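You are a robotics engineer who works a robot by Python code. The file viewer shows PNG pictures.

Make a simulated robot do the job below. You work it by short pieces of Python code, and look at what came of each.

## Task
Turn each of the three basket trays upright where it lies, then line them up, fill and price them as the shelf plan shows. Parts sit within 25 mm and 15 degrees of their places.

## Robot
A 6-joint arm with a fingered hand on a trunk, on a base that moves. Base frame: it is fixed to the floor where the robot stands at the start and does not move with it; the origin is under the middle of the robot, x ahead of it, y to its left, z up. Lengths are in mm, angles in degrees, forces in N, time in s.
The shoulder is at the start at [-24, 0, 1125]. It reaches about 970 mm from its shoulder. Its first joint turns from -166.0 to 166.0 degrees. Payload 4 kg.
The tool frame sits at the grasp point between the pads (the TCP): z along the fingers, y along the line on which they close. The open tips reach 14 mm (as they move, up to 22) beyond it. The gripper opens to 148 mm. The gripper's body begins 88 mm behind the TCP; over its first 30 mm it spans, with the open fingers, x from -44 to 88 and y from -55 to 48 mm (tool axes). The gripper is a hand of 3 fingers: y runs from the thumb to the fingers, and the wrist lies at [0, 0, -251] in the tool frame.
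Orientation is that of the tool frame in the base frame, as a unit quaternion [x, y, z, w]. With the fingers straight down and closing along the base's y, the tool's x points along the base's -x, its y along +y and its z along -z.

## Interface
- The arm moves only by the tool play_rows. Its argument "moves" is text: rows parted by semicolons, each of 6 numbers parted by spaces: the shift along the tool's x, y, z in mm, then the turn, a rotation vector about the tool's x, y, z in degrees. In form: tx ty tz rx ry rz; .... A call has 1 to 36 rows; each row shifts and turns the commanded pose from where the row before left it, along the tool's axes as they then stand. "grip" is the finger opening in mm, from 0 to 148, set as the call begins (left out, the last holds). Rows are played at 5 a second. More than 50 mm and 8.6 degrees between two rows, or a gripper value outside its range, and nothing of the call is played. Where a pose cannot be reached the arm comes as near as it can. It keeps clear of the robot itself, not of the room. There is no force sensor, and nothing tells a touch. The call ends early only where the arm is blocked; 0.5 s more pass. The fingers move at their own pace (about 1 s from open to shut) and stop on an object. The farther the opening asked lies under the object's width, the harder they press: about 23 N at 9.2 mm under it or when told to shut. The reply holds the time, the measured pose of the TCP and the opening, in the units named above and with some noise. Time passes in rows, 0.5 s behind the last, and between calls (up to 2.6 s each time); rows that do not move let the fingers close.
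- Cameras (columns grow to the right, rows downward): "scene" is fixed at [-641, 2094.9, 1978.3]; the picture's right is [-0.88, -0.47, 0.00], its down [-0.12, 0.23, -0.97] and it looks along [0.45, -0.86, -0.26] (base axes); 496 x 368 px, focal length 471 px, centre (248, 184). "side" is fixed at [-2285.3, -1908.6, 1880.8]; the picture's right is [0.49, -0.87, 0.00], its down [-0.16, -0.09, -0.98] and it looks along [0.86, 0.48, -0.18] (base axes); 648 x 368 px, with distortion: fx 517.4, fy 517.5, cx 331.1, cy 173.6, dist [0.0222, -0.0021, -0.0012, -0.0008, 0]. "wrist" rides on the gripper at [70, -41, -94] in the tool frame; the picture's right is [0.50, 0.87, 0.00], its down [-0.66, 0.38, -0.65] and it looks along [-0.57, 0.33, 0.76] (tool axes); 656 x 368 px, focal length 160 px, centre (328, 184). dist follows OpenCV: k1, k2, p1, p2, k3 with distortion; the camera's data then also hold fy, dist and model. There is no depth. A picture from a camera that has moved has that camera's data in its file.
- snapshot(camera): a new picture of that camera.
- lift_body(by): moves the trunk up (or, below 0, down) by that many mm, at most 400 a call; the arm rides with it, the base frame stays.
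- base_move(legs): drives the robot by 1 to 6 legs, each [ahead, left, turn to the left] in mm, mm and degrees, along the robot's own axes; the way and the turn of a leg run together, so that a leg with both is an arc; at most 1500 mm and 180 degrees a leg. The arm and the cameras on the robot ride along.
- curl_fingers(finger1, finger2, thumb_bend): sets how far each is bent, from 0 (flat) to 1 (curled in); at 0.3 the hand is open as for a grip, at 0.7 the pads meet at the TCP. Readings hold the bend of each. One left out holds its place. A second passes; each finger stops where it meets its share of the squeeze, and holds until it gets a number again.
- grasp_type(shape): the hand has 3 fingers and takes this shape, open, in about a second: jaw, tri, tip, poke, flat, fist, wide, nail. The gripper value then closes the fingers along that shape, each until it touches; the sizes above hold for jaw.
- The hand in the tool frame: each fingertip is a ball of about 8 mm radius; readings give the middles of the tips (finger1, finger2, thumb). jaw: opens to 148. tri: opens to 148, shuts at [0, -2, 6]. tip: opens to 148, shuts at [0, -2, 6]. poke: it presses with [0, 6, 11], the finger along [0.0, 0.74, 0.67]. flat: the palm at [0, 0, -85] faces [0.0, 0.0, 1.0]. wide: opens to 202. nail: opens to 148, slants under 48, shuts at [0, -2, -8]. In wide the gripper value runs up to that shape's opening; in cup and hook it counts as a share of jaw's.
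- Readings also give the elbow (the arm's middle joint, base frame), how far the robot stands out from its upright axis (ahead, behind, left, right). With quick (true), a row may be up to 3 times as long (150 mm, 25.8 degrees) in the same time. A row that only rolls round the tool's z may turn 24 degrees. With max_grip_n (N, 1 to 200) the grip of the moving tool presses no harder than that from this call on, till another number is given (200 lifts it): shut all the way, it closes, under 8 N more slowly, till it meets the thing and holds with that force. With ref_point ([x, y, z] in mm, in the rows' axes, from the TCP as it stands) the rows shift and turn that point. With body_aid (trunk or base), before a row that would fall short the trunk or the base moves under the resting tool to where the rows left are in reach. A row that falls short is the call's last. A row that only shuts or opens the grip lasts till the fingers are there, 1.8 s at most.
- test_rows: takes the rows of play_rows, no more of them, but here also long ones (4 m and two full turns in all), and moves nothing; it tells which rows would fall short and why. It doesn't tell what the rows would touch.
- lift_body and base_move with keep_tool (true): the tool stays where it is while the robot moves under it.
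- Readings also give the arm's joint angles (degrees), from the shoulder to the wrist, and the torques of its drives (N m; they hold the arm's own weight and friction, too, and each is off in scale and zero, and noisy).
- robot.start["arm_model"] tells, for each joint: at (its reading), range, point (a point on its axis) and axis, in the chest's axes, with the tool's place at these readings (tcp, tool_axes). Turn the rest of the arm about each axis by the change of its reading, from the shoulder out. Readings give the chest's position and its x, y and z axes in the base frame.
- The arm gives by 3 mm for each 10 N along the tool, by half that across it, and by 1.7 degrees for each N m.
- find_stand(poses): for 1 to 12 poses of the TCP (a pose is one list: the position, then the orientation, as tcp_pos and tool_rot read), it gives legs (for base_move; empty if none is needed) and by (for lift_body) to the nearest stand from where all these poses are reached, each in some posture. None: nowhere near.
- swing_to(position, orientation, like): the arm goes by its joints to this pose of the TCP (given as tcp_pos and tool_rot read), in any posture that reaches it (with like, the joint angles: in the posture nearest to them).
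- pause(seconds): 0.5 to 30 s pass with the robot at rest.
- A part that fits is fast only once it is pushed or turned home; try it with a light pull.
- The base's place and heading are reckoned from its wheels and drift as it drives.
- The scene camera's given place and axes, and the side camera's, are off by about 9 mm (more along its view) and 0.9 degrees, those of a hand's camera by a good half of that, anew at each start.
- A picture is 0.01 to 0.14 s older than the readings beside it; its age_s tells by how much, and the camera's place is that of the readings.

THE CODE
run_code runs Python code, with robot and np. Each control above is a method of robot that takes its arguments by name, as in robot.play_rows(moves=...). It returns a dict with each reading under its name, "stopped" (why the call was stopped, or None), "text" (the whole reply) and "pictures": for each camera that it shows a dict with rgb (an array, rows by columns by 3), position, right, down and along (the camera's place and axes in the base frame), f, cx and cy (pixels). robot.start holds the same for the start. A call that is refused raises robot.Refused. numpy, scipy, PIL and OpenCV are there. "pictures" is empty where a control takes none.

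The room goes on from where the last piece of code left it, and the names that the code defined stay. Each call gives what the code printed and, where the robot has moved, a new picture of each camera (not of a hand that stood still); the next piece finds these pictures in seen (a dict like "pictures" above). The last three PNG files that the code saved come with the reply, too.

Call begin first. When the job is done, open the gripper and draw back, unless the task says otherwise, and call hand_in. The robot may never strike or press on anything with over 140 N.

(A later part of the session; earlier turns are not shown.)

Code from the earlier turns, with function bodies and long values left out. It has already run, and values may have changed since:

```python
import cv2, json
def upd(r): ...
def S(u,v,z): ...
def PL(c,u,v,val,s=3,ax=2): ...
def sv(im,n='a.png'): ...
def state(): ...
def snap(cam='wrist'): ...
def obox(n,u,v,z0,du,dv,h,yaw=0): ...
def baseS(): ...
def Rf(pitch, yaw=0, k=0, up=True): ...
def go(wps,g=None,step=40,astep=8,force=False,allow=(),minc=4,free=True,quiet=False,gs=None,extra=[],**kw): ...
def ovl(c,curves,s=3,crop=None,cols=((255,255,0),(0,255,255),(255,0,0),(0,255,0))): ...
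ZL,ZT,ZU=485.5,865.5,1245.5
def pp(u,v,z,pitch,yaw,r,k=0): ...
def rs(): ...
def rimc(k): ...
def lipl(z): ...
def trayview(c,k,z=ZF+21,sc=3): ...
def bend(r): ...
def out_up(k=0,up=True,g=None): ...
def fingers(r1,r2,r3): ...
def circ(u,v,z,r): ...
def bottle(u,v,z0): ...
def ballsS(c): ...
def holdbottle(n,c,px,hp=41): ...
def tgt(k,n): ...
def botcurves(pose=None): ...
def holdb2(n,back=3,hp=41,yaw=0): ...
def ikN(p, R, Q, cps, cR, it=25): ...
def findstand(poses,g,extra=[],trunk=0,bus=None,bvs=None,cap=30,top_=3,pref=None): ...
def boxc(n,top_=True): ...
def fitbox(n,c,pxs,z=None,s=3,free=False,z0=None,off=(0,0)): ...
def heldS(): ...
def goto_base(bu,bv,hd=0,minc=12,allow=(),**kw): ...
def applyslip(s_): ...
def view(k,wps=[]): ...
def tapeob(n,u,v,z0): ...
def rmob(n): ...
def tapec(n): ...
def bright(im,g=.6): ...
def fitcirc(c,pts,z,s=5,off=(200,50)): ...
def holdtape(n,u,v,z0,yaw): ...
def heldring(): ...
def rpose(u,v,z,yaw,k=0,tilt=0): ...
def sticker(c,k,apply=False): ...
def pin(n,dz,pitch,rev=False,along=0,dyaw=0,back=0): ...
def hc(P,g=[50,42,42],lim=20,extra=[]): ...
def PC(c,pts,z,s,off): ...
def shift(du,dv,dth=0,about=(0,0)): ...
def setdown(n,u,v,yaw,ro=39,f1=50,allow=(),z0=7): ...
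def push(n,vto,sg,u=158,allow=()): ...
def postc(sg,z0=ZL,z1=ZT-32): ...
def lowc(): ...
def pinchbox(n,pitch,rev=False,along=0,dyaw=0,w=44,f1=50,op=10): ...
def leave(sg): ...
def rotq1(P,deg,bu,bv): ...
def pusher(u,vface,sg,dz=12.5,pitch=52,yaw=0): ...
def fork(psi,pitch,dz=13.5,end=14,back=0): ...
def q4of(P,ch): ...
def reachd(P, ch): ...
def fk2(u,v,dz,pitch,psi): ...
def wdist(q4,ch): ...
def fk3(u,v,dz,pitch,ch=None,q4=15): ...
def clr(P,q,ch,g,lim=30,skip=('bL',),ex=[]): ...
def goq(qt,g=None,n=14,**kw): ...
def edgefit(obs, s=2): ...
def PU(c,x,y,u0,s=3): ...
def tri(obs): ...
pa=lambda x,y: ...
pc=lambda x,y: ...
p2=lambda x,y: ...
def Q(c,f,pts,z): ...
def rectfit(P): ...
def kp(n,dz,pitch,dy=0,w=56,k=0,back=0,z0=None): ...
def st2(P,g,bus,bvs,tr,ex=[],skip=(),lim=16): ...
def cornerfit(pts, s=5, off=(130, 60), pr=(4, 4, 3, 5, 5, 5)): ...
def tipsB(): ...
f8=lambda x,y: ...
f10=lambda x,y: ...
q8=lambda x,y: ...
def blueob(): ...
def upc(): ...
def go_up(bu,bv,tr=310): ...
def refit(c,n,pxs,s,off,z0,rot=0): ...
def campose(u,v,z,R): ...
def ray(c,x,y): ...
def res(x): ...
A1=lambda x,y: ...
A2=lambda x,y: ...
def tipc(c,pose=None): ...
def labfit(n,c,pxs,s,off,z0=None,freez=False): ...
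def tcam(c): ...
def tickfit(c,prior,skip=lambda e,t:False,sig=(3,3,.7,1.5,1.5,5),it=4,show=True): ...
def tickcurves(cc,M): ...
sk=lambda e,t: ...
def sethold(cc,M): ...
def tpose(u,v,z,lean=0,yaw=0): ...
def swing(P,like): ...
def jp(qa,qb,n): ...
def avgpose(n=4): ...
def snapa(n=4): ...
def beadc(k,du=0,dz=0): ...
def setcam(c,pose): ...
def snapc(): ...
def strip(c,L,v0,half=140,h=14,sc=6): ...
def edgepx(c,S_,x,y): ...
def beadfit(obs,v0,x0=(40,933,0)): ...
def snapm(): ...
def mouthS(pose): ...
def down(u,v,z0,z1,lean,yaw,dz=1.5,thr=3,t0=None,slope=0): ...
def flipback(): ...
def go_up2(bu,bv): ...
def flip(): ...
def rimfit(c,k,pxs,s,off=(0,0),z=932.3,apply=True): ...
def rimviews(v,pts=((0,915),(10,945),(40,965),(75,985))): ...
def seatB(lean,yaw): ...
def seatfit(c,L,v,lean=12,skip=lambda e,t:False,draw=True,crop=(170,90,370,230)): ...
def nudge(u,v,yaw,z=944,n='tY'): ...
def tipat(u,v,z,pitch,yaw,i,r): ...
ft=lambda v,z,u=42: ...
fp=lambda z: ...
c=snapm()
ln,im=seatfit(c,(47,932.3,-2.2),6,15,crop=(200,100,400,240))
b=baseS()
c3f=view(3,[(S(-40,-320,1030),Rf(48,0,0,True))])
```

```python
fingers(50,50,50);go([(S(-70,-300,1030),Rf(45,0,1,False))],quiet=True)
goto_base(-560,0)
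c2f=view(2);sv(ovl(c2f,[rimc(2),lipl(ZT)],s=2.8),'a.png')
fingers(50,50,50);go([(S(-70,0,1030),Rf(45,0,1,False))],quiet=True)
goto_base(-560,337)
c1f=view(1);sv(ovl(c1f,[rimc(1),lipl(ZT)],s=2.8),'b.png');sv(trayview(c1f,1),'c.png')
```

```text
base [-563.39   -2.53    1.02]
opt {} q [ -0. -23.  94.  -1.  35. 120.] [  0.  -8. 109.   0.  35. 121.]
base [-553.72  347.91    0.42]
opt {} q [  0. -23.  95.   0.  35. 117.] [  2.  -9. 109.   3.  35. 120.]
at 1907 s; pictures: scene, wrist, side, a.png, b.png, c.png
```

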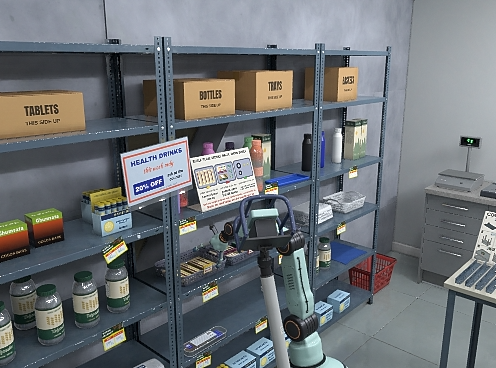

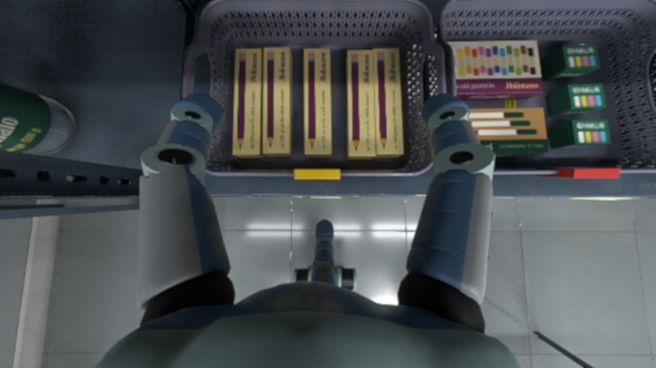

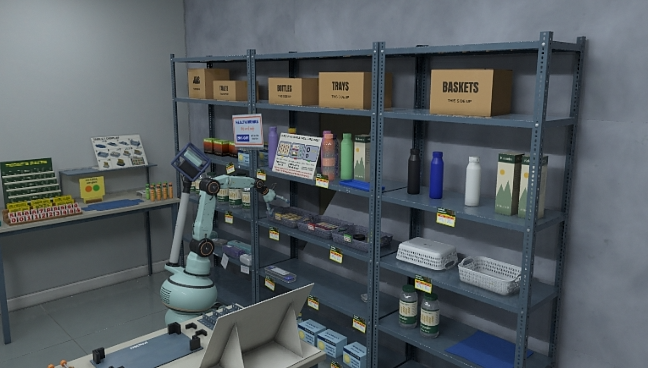

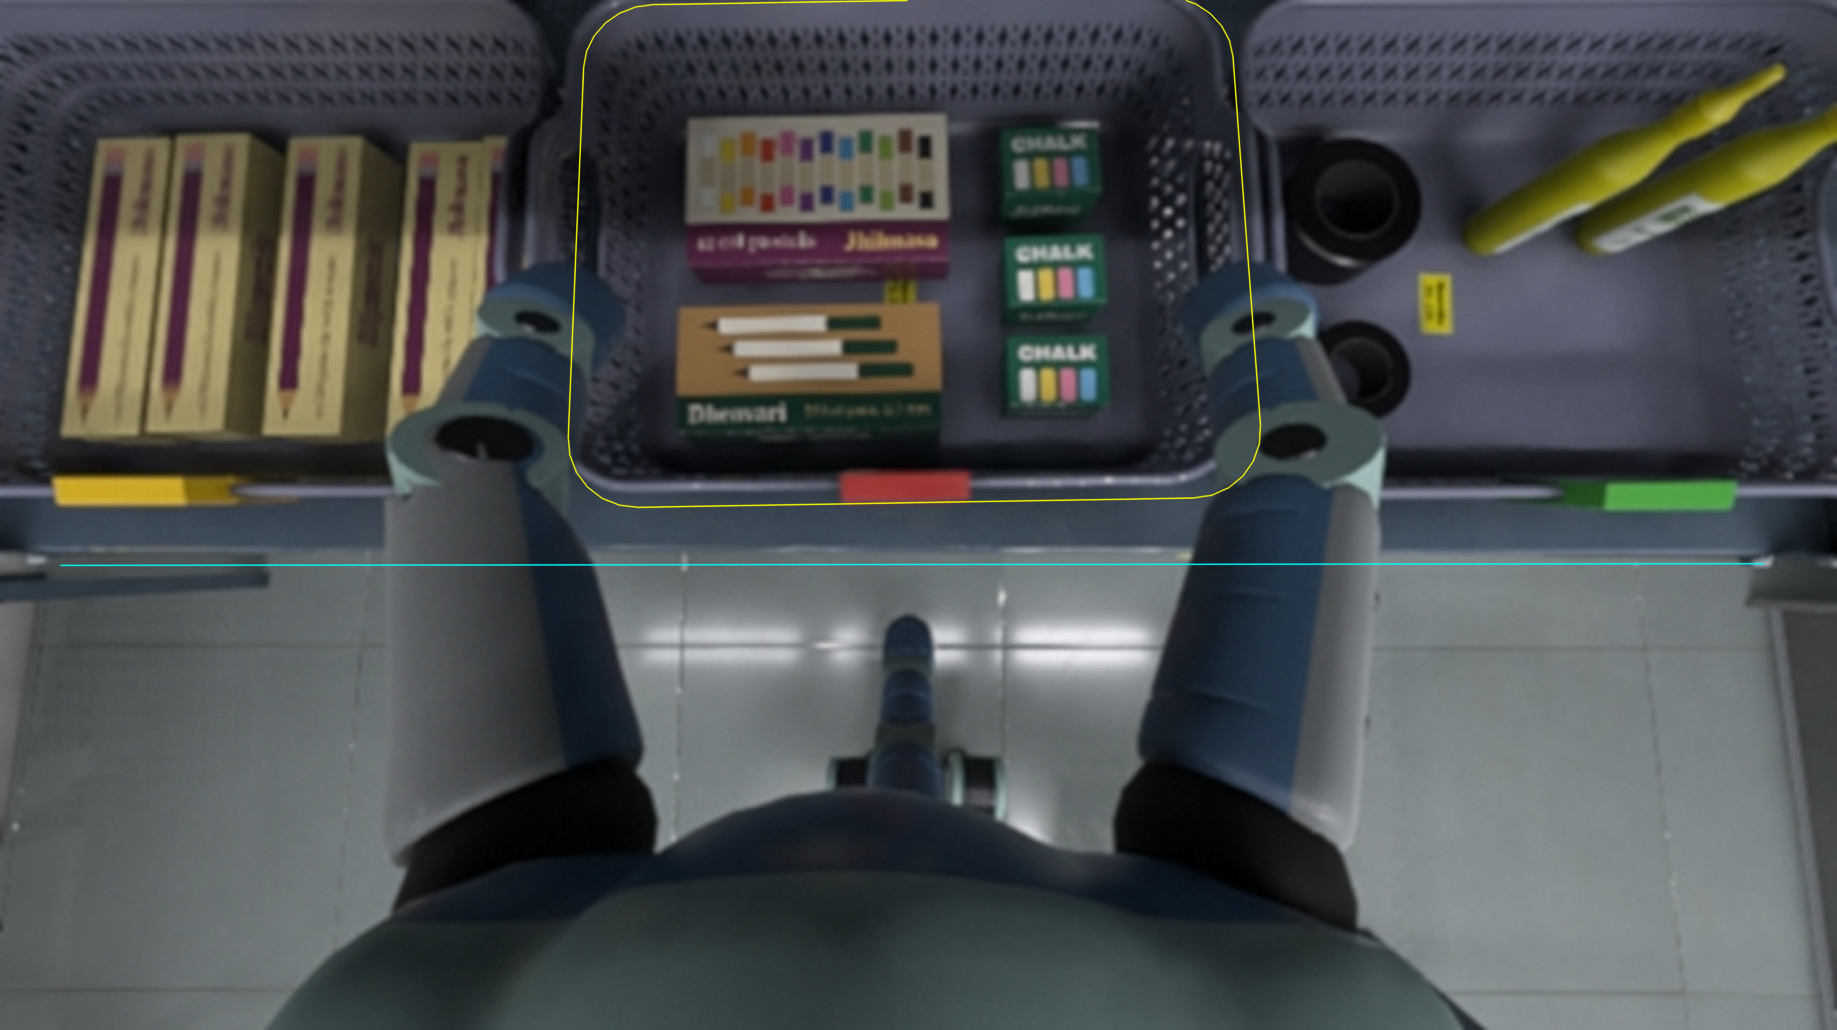

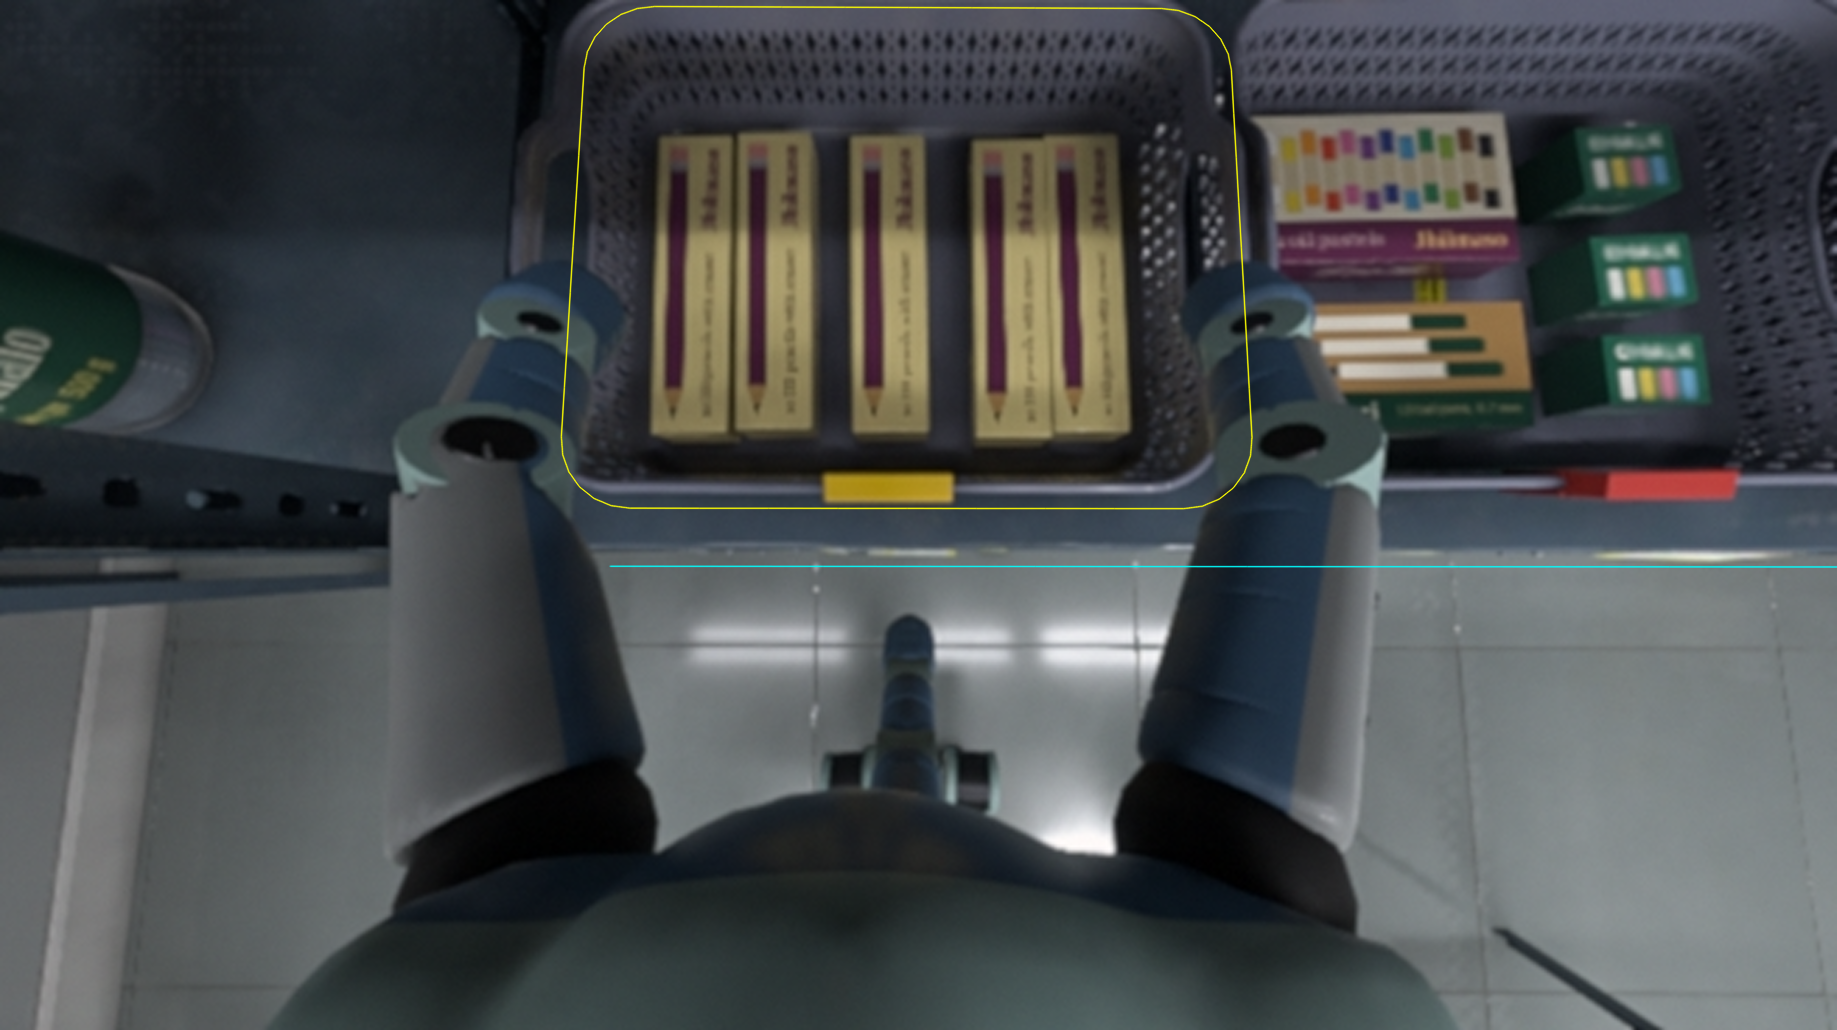

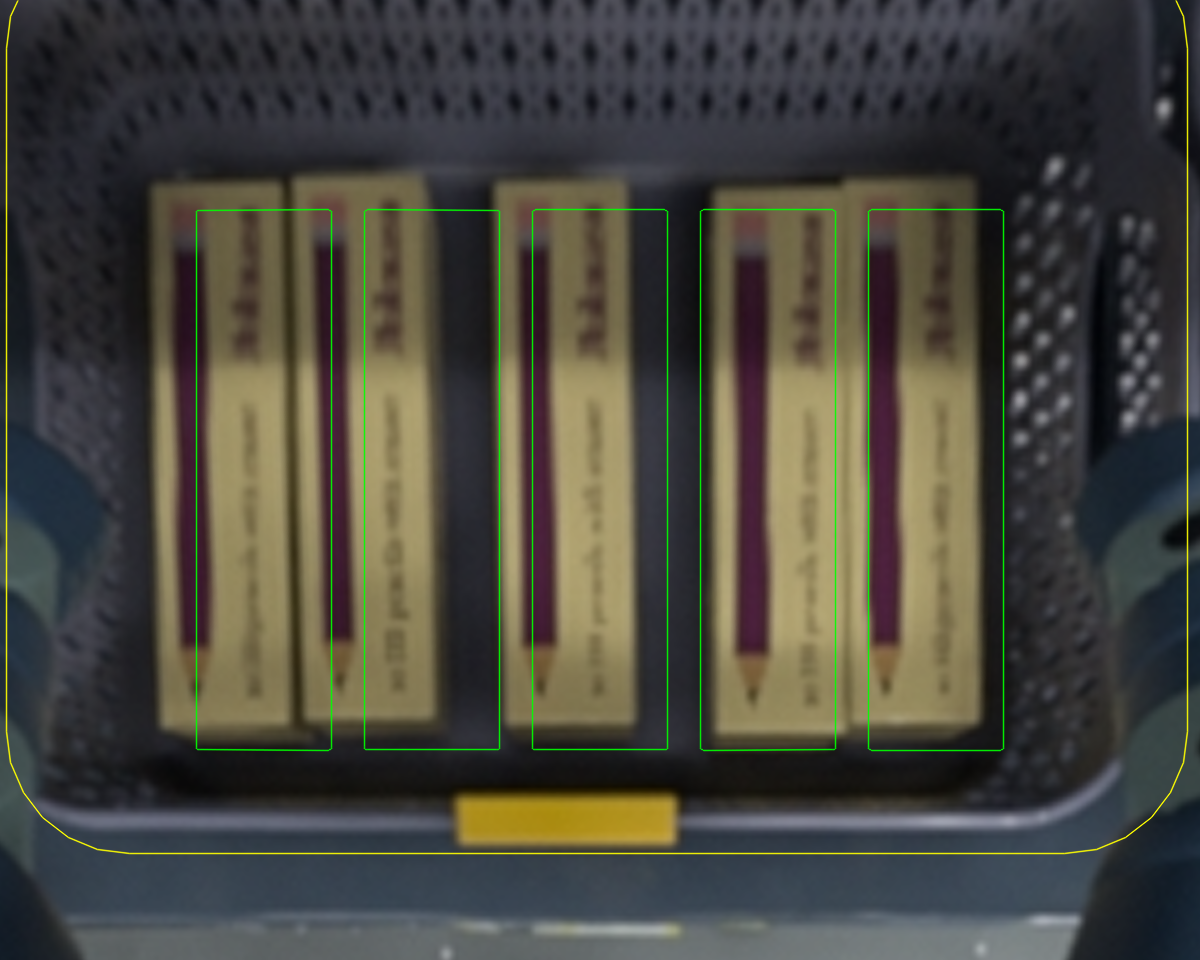

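```python
go([(S(-110,337,1040),Rf(40,0,1,False))],quiet=True,gs=[82,82,82])
goto_base(-640,337);goto_base(-700,0)
go([(S(-200,0,1060),Rf(25,0,1,False))],gs=[82,82,82]);upd(robot.pause(seconds=1));cfin=snap();state()
sv(ovl(cfin,[],s=2.8),'a.png')
for n,fn,cr in(('scene','b.png',(110,110,400,368)),('side','c.png',(200,90,540,368))):
    a=robot.start['pictures'][n]['rgb'];b_=robot.snapshot(camera=n)['pictures'][n]['rgb']
    sc=3.3 if n=='scene' else 2.85
    sv(np.hstack([cv2.resize(x[cr[1]:cr[3],cr[0]:cr[2]],None,fx=sc,fy=sc,interpolation=cv2.INTER_CUBIC) for x in(a,b_)]),fn)
```

```text
base [-636.85  334.13    0.72]
base [-707.51    6.61    0.12]
chk n=2 err 0.0 dq 11 q4 117..120 q5 6..8 q6 9..32 q7 111..114 {}
t 1915.0 tcpS [-197.26   -2.81 1059.1 ] z [0.91, -0.0, -0.42] y [-0.21, -0.87, -0.45] gap 146.5 q [  2.  -27.3 119.3  12.9   9.1 106.7] trunk -2.0
at 1915 s; pictures: scene, wrist, side, a.png, b.png, c.png
```

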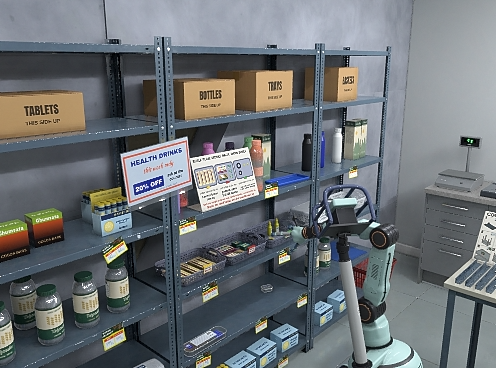

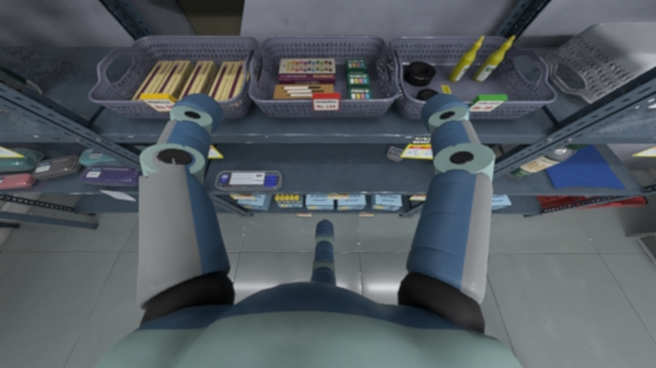

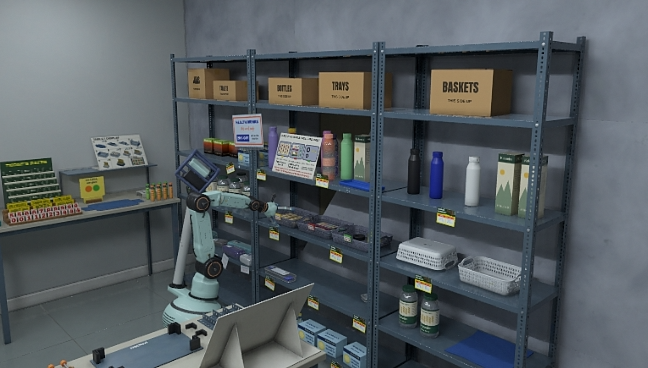

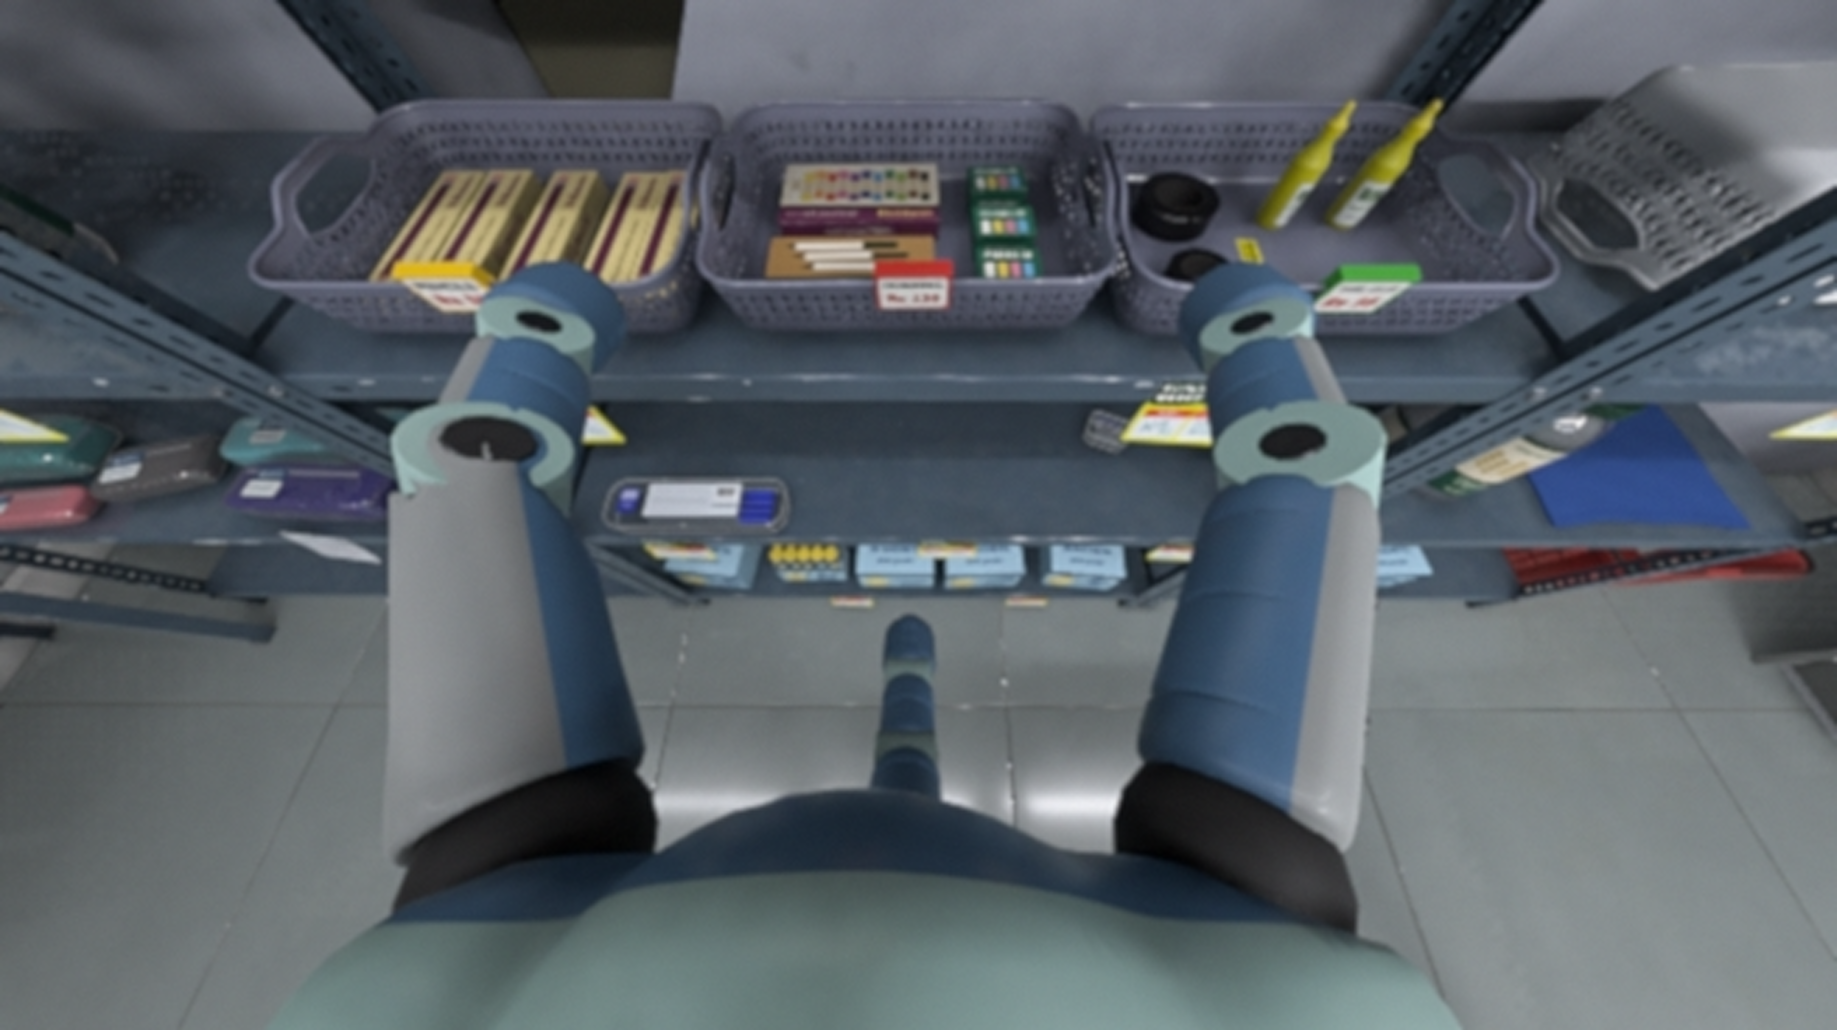

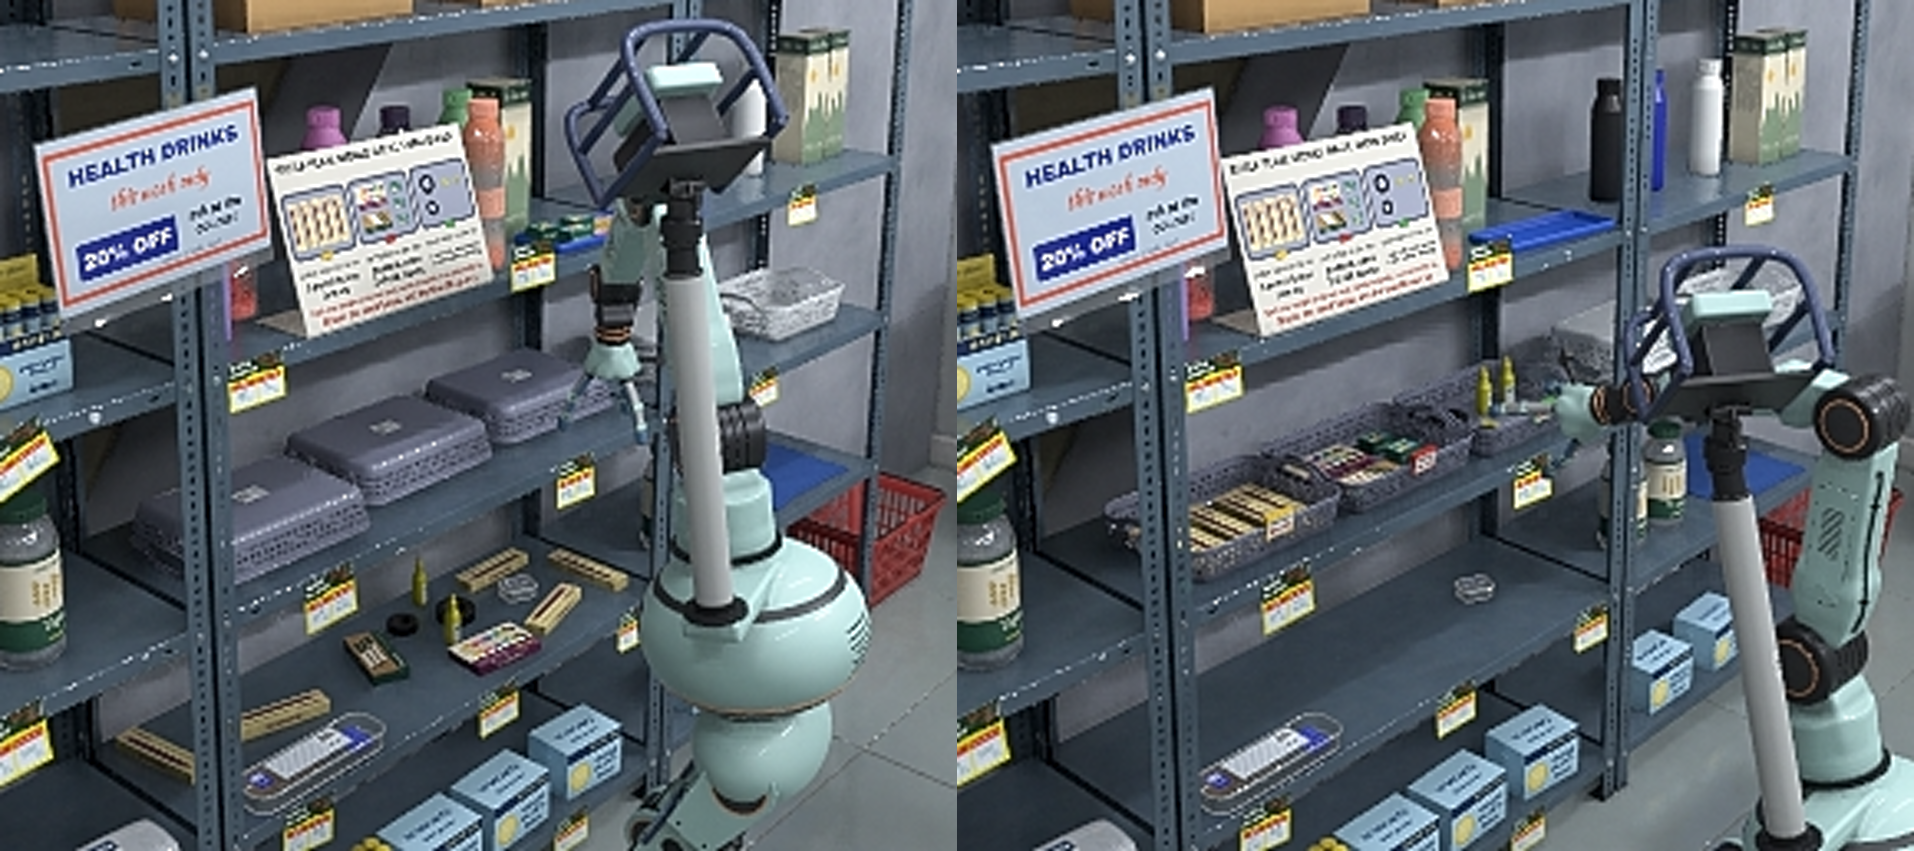

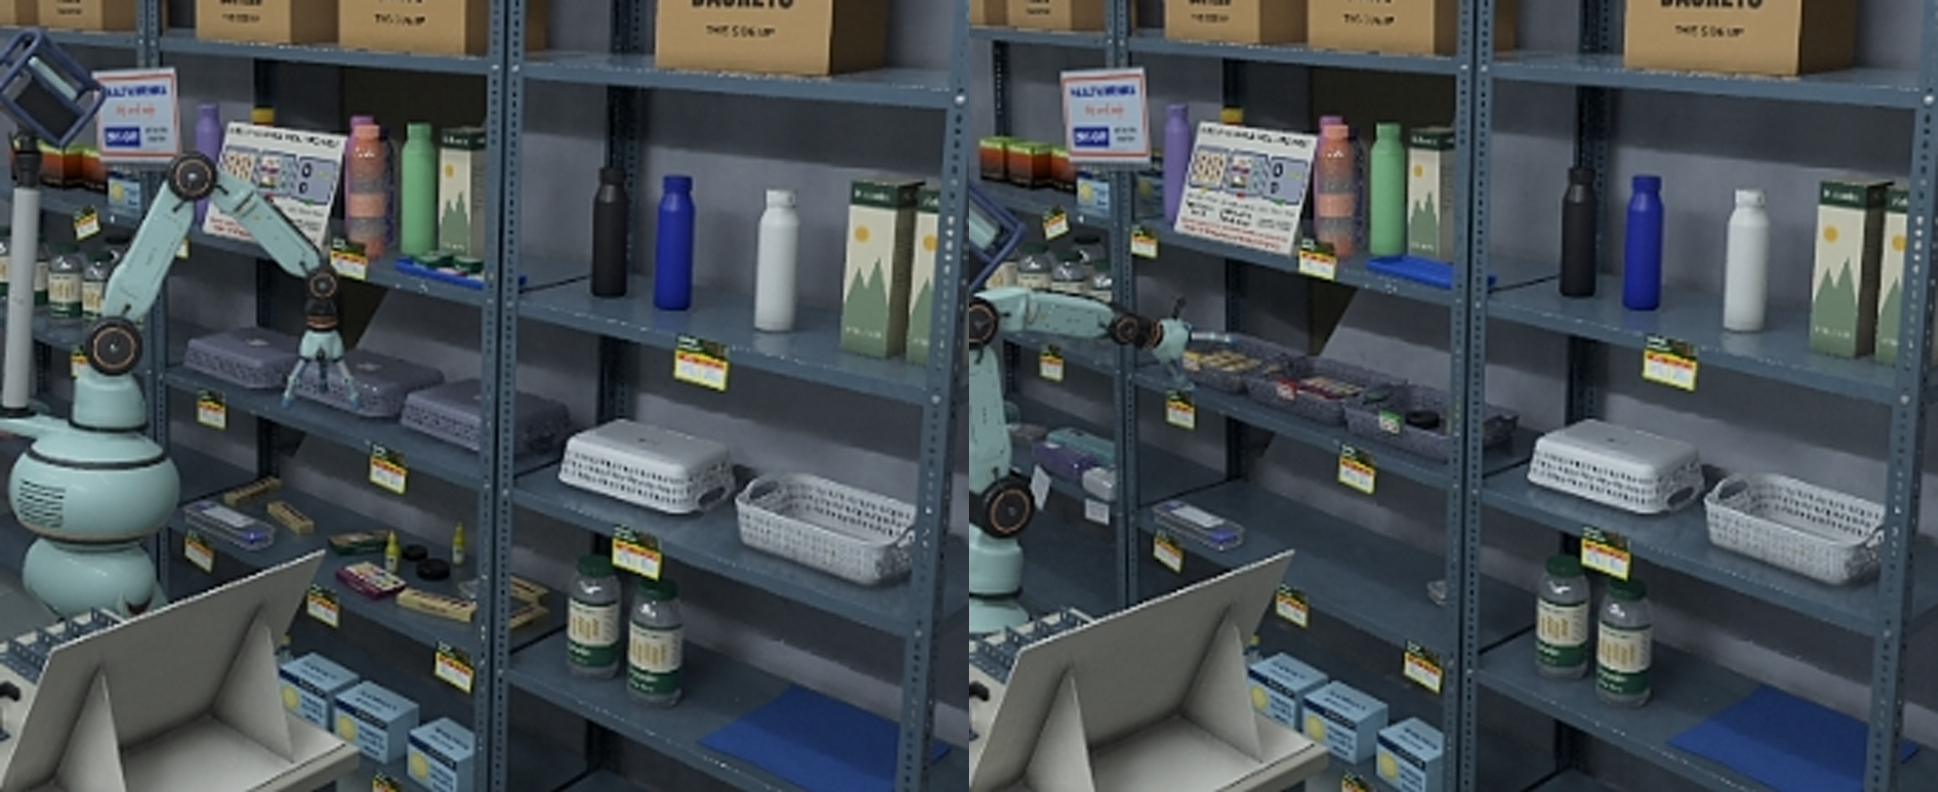

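Request:
hand_in()

```text
Handed in.
```

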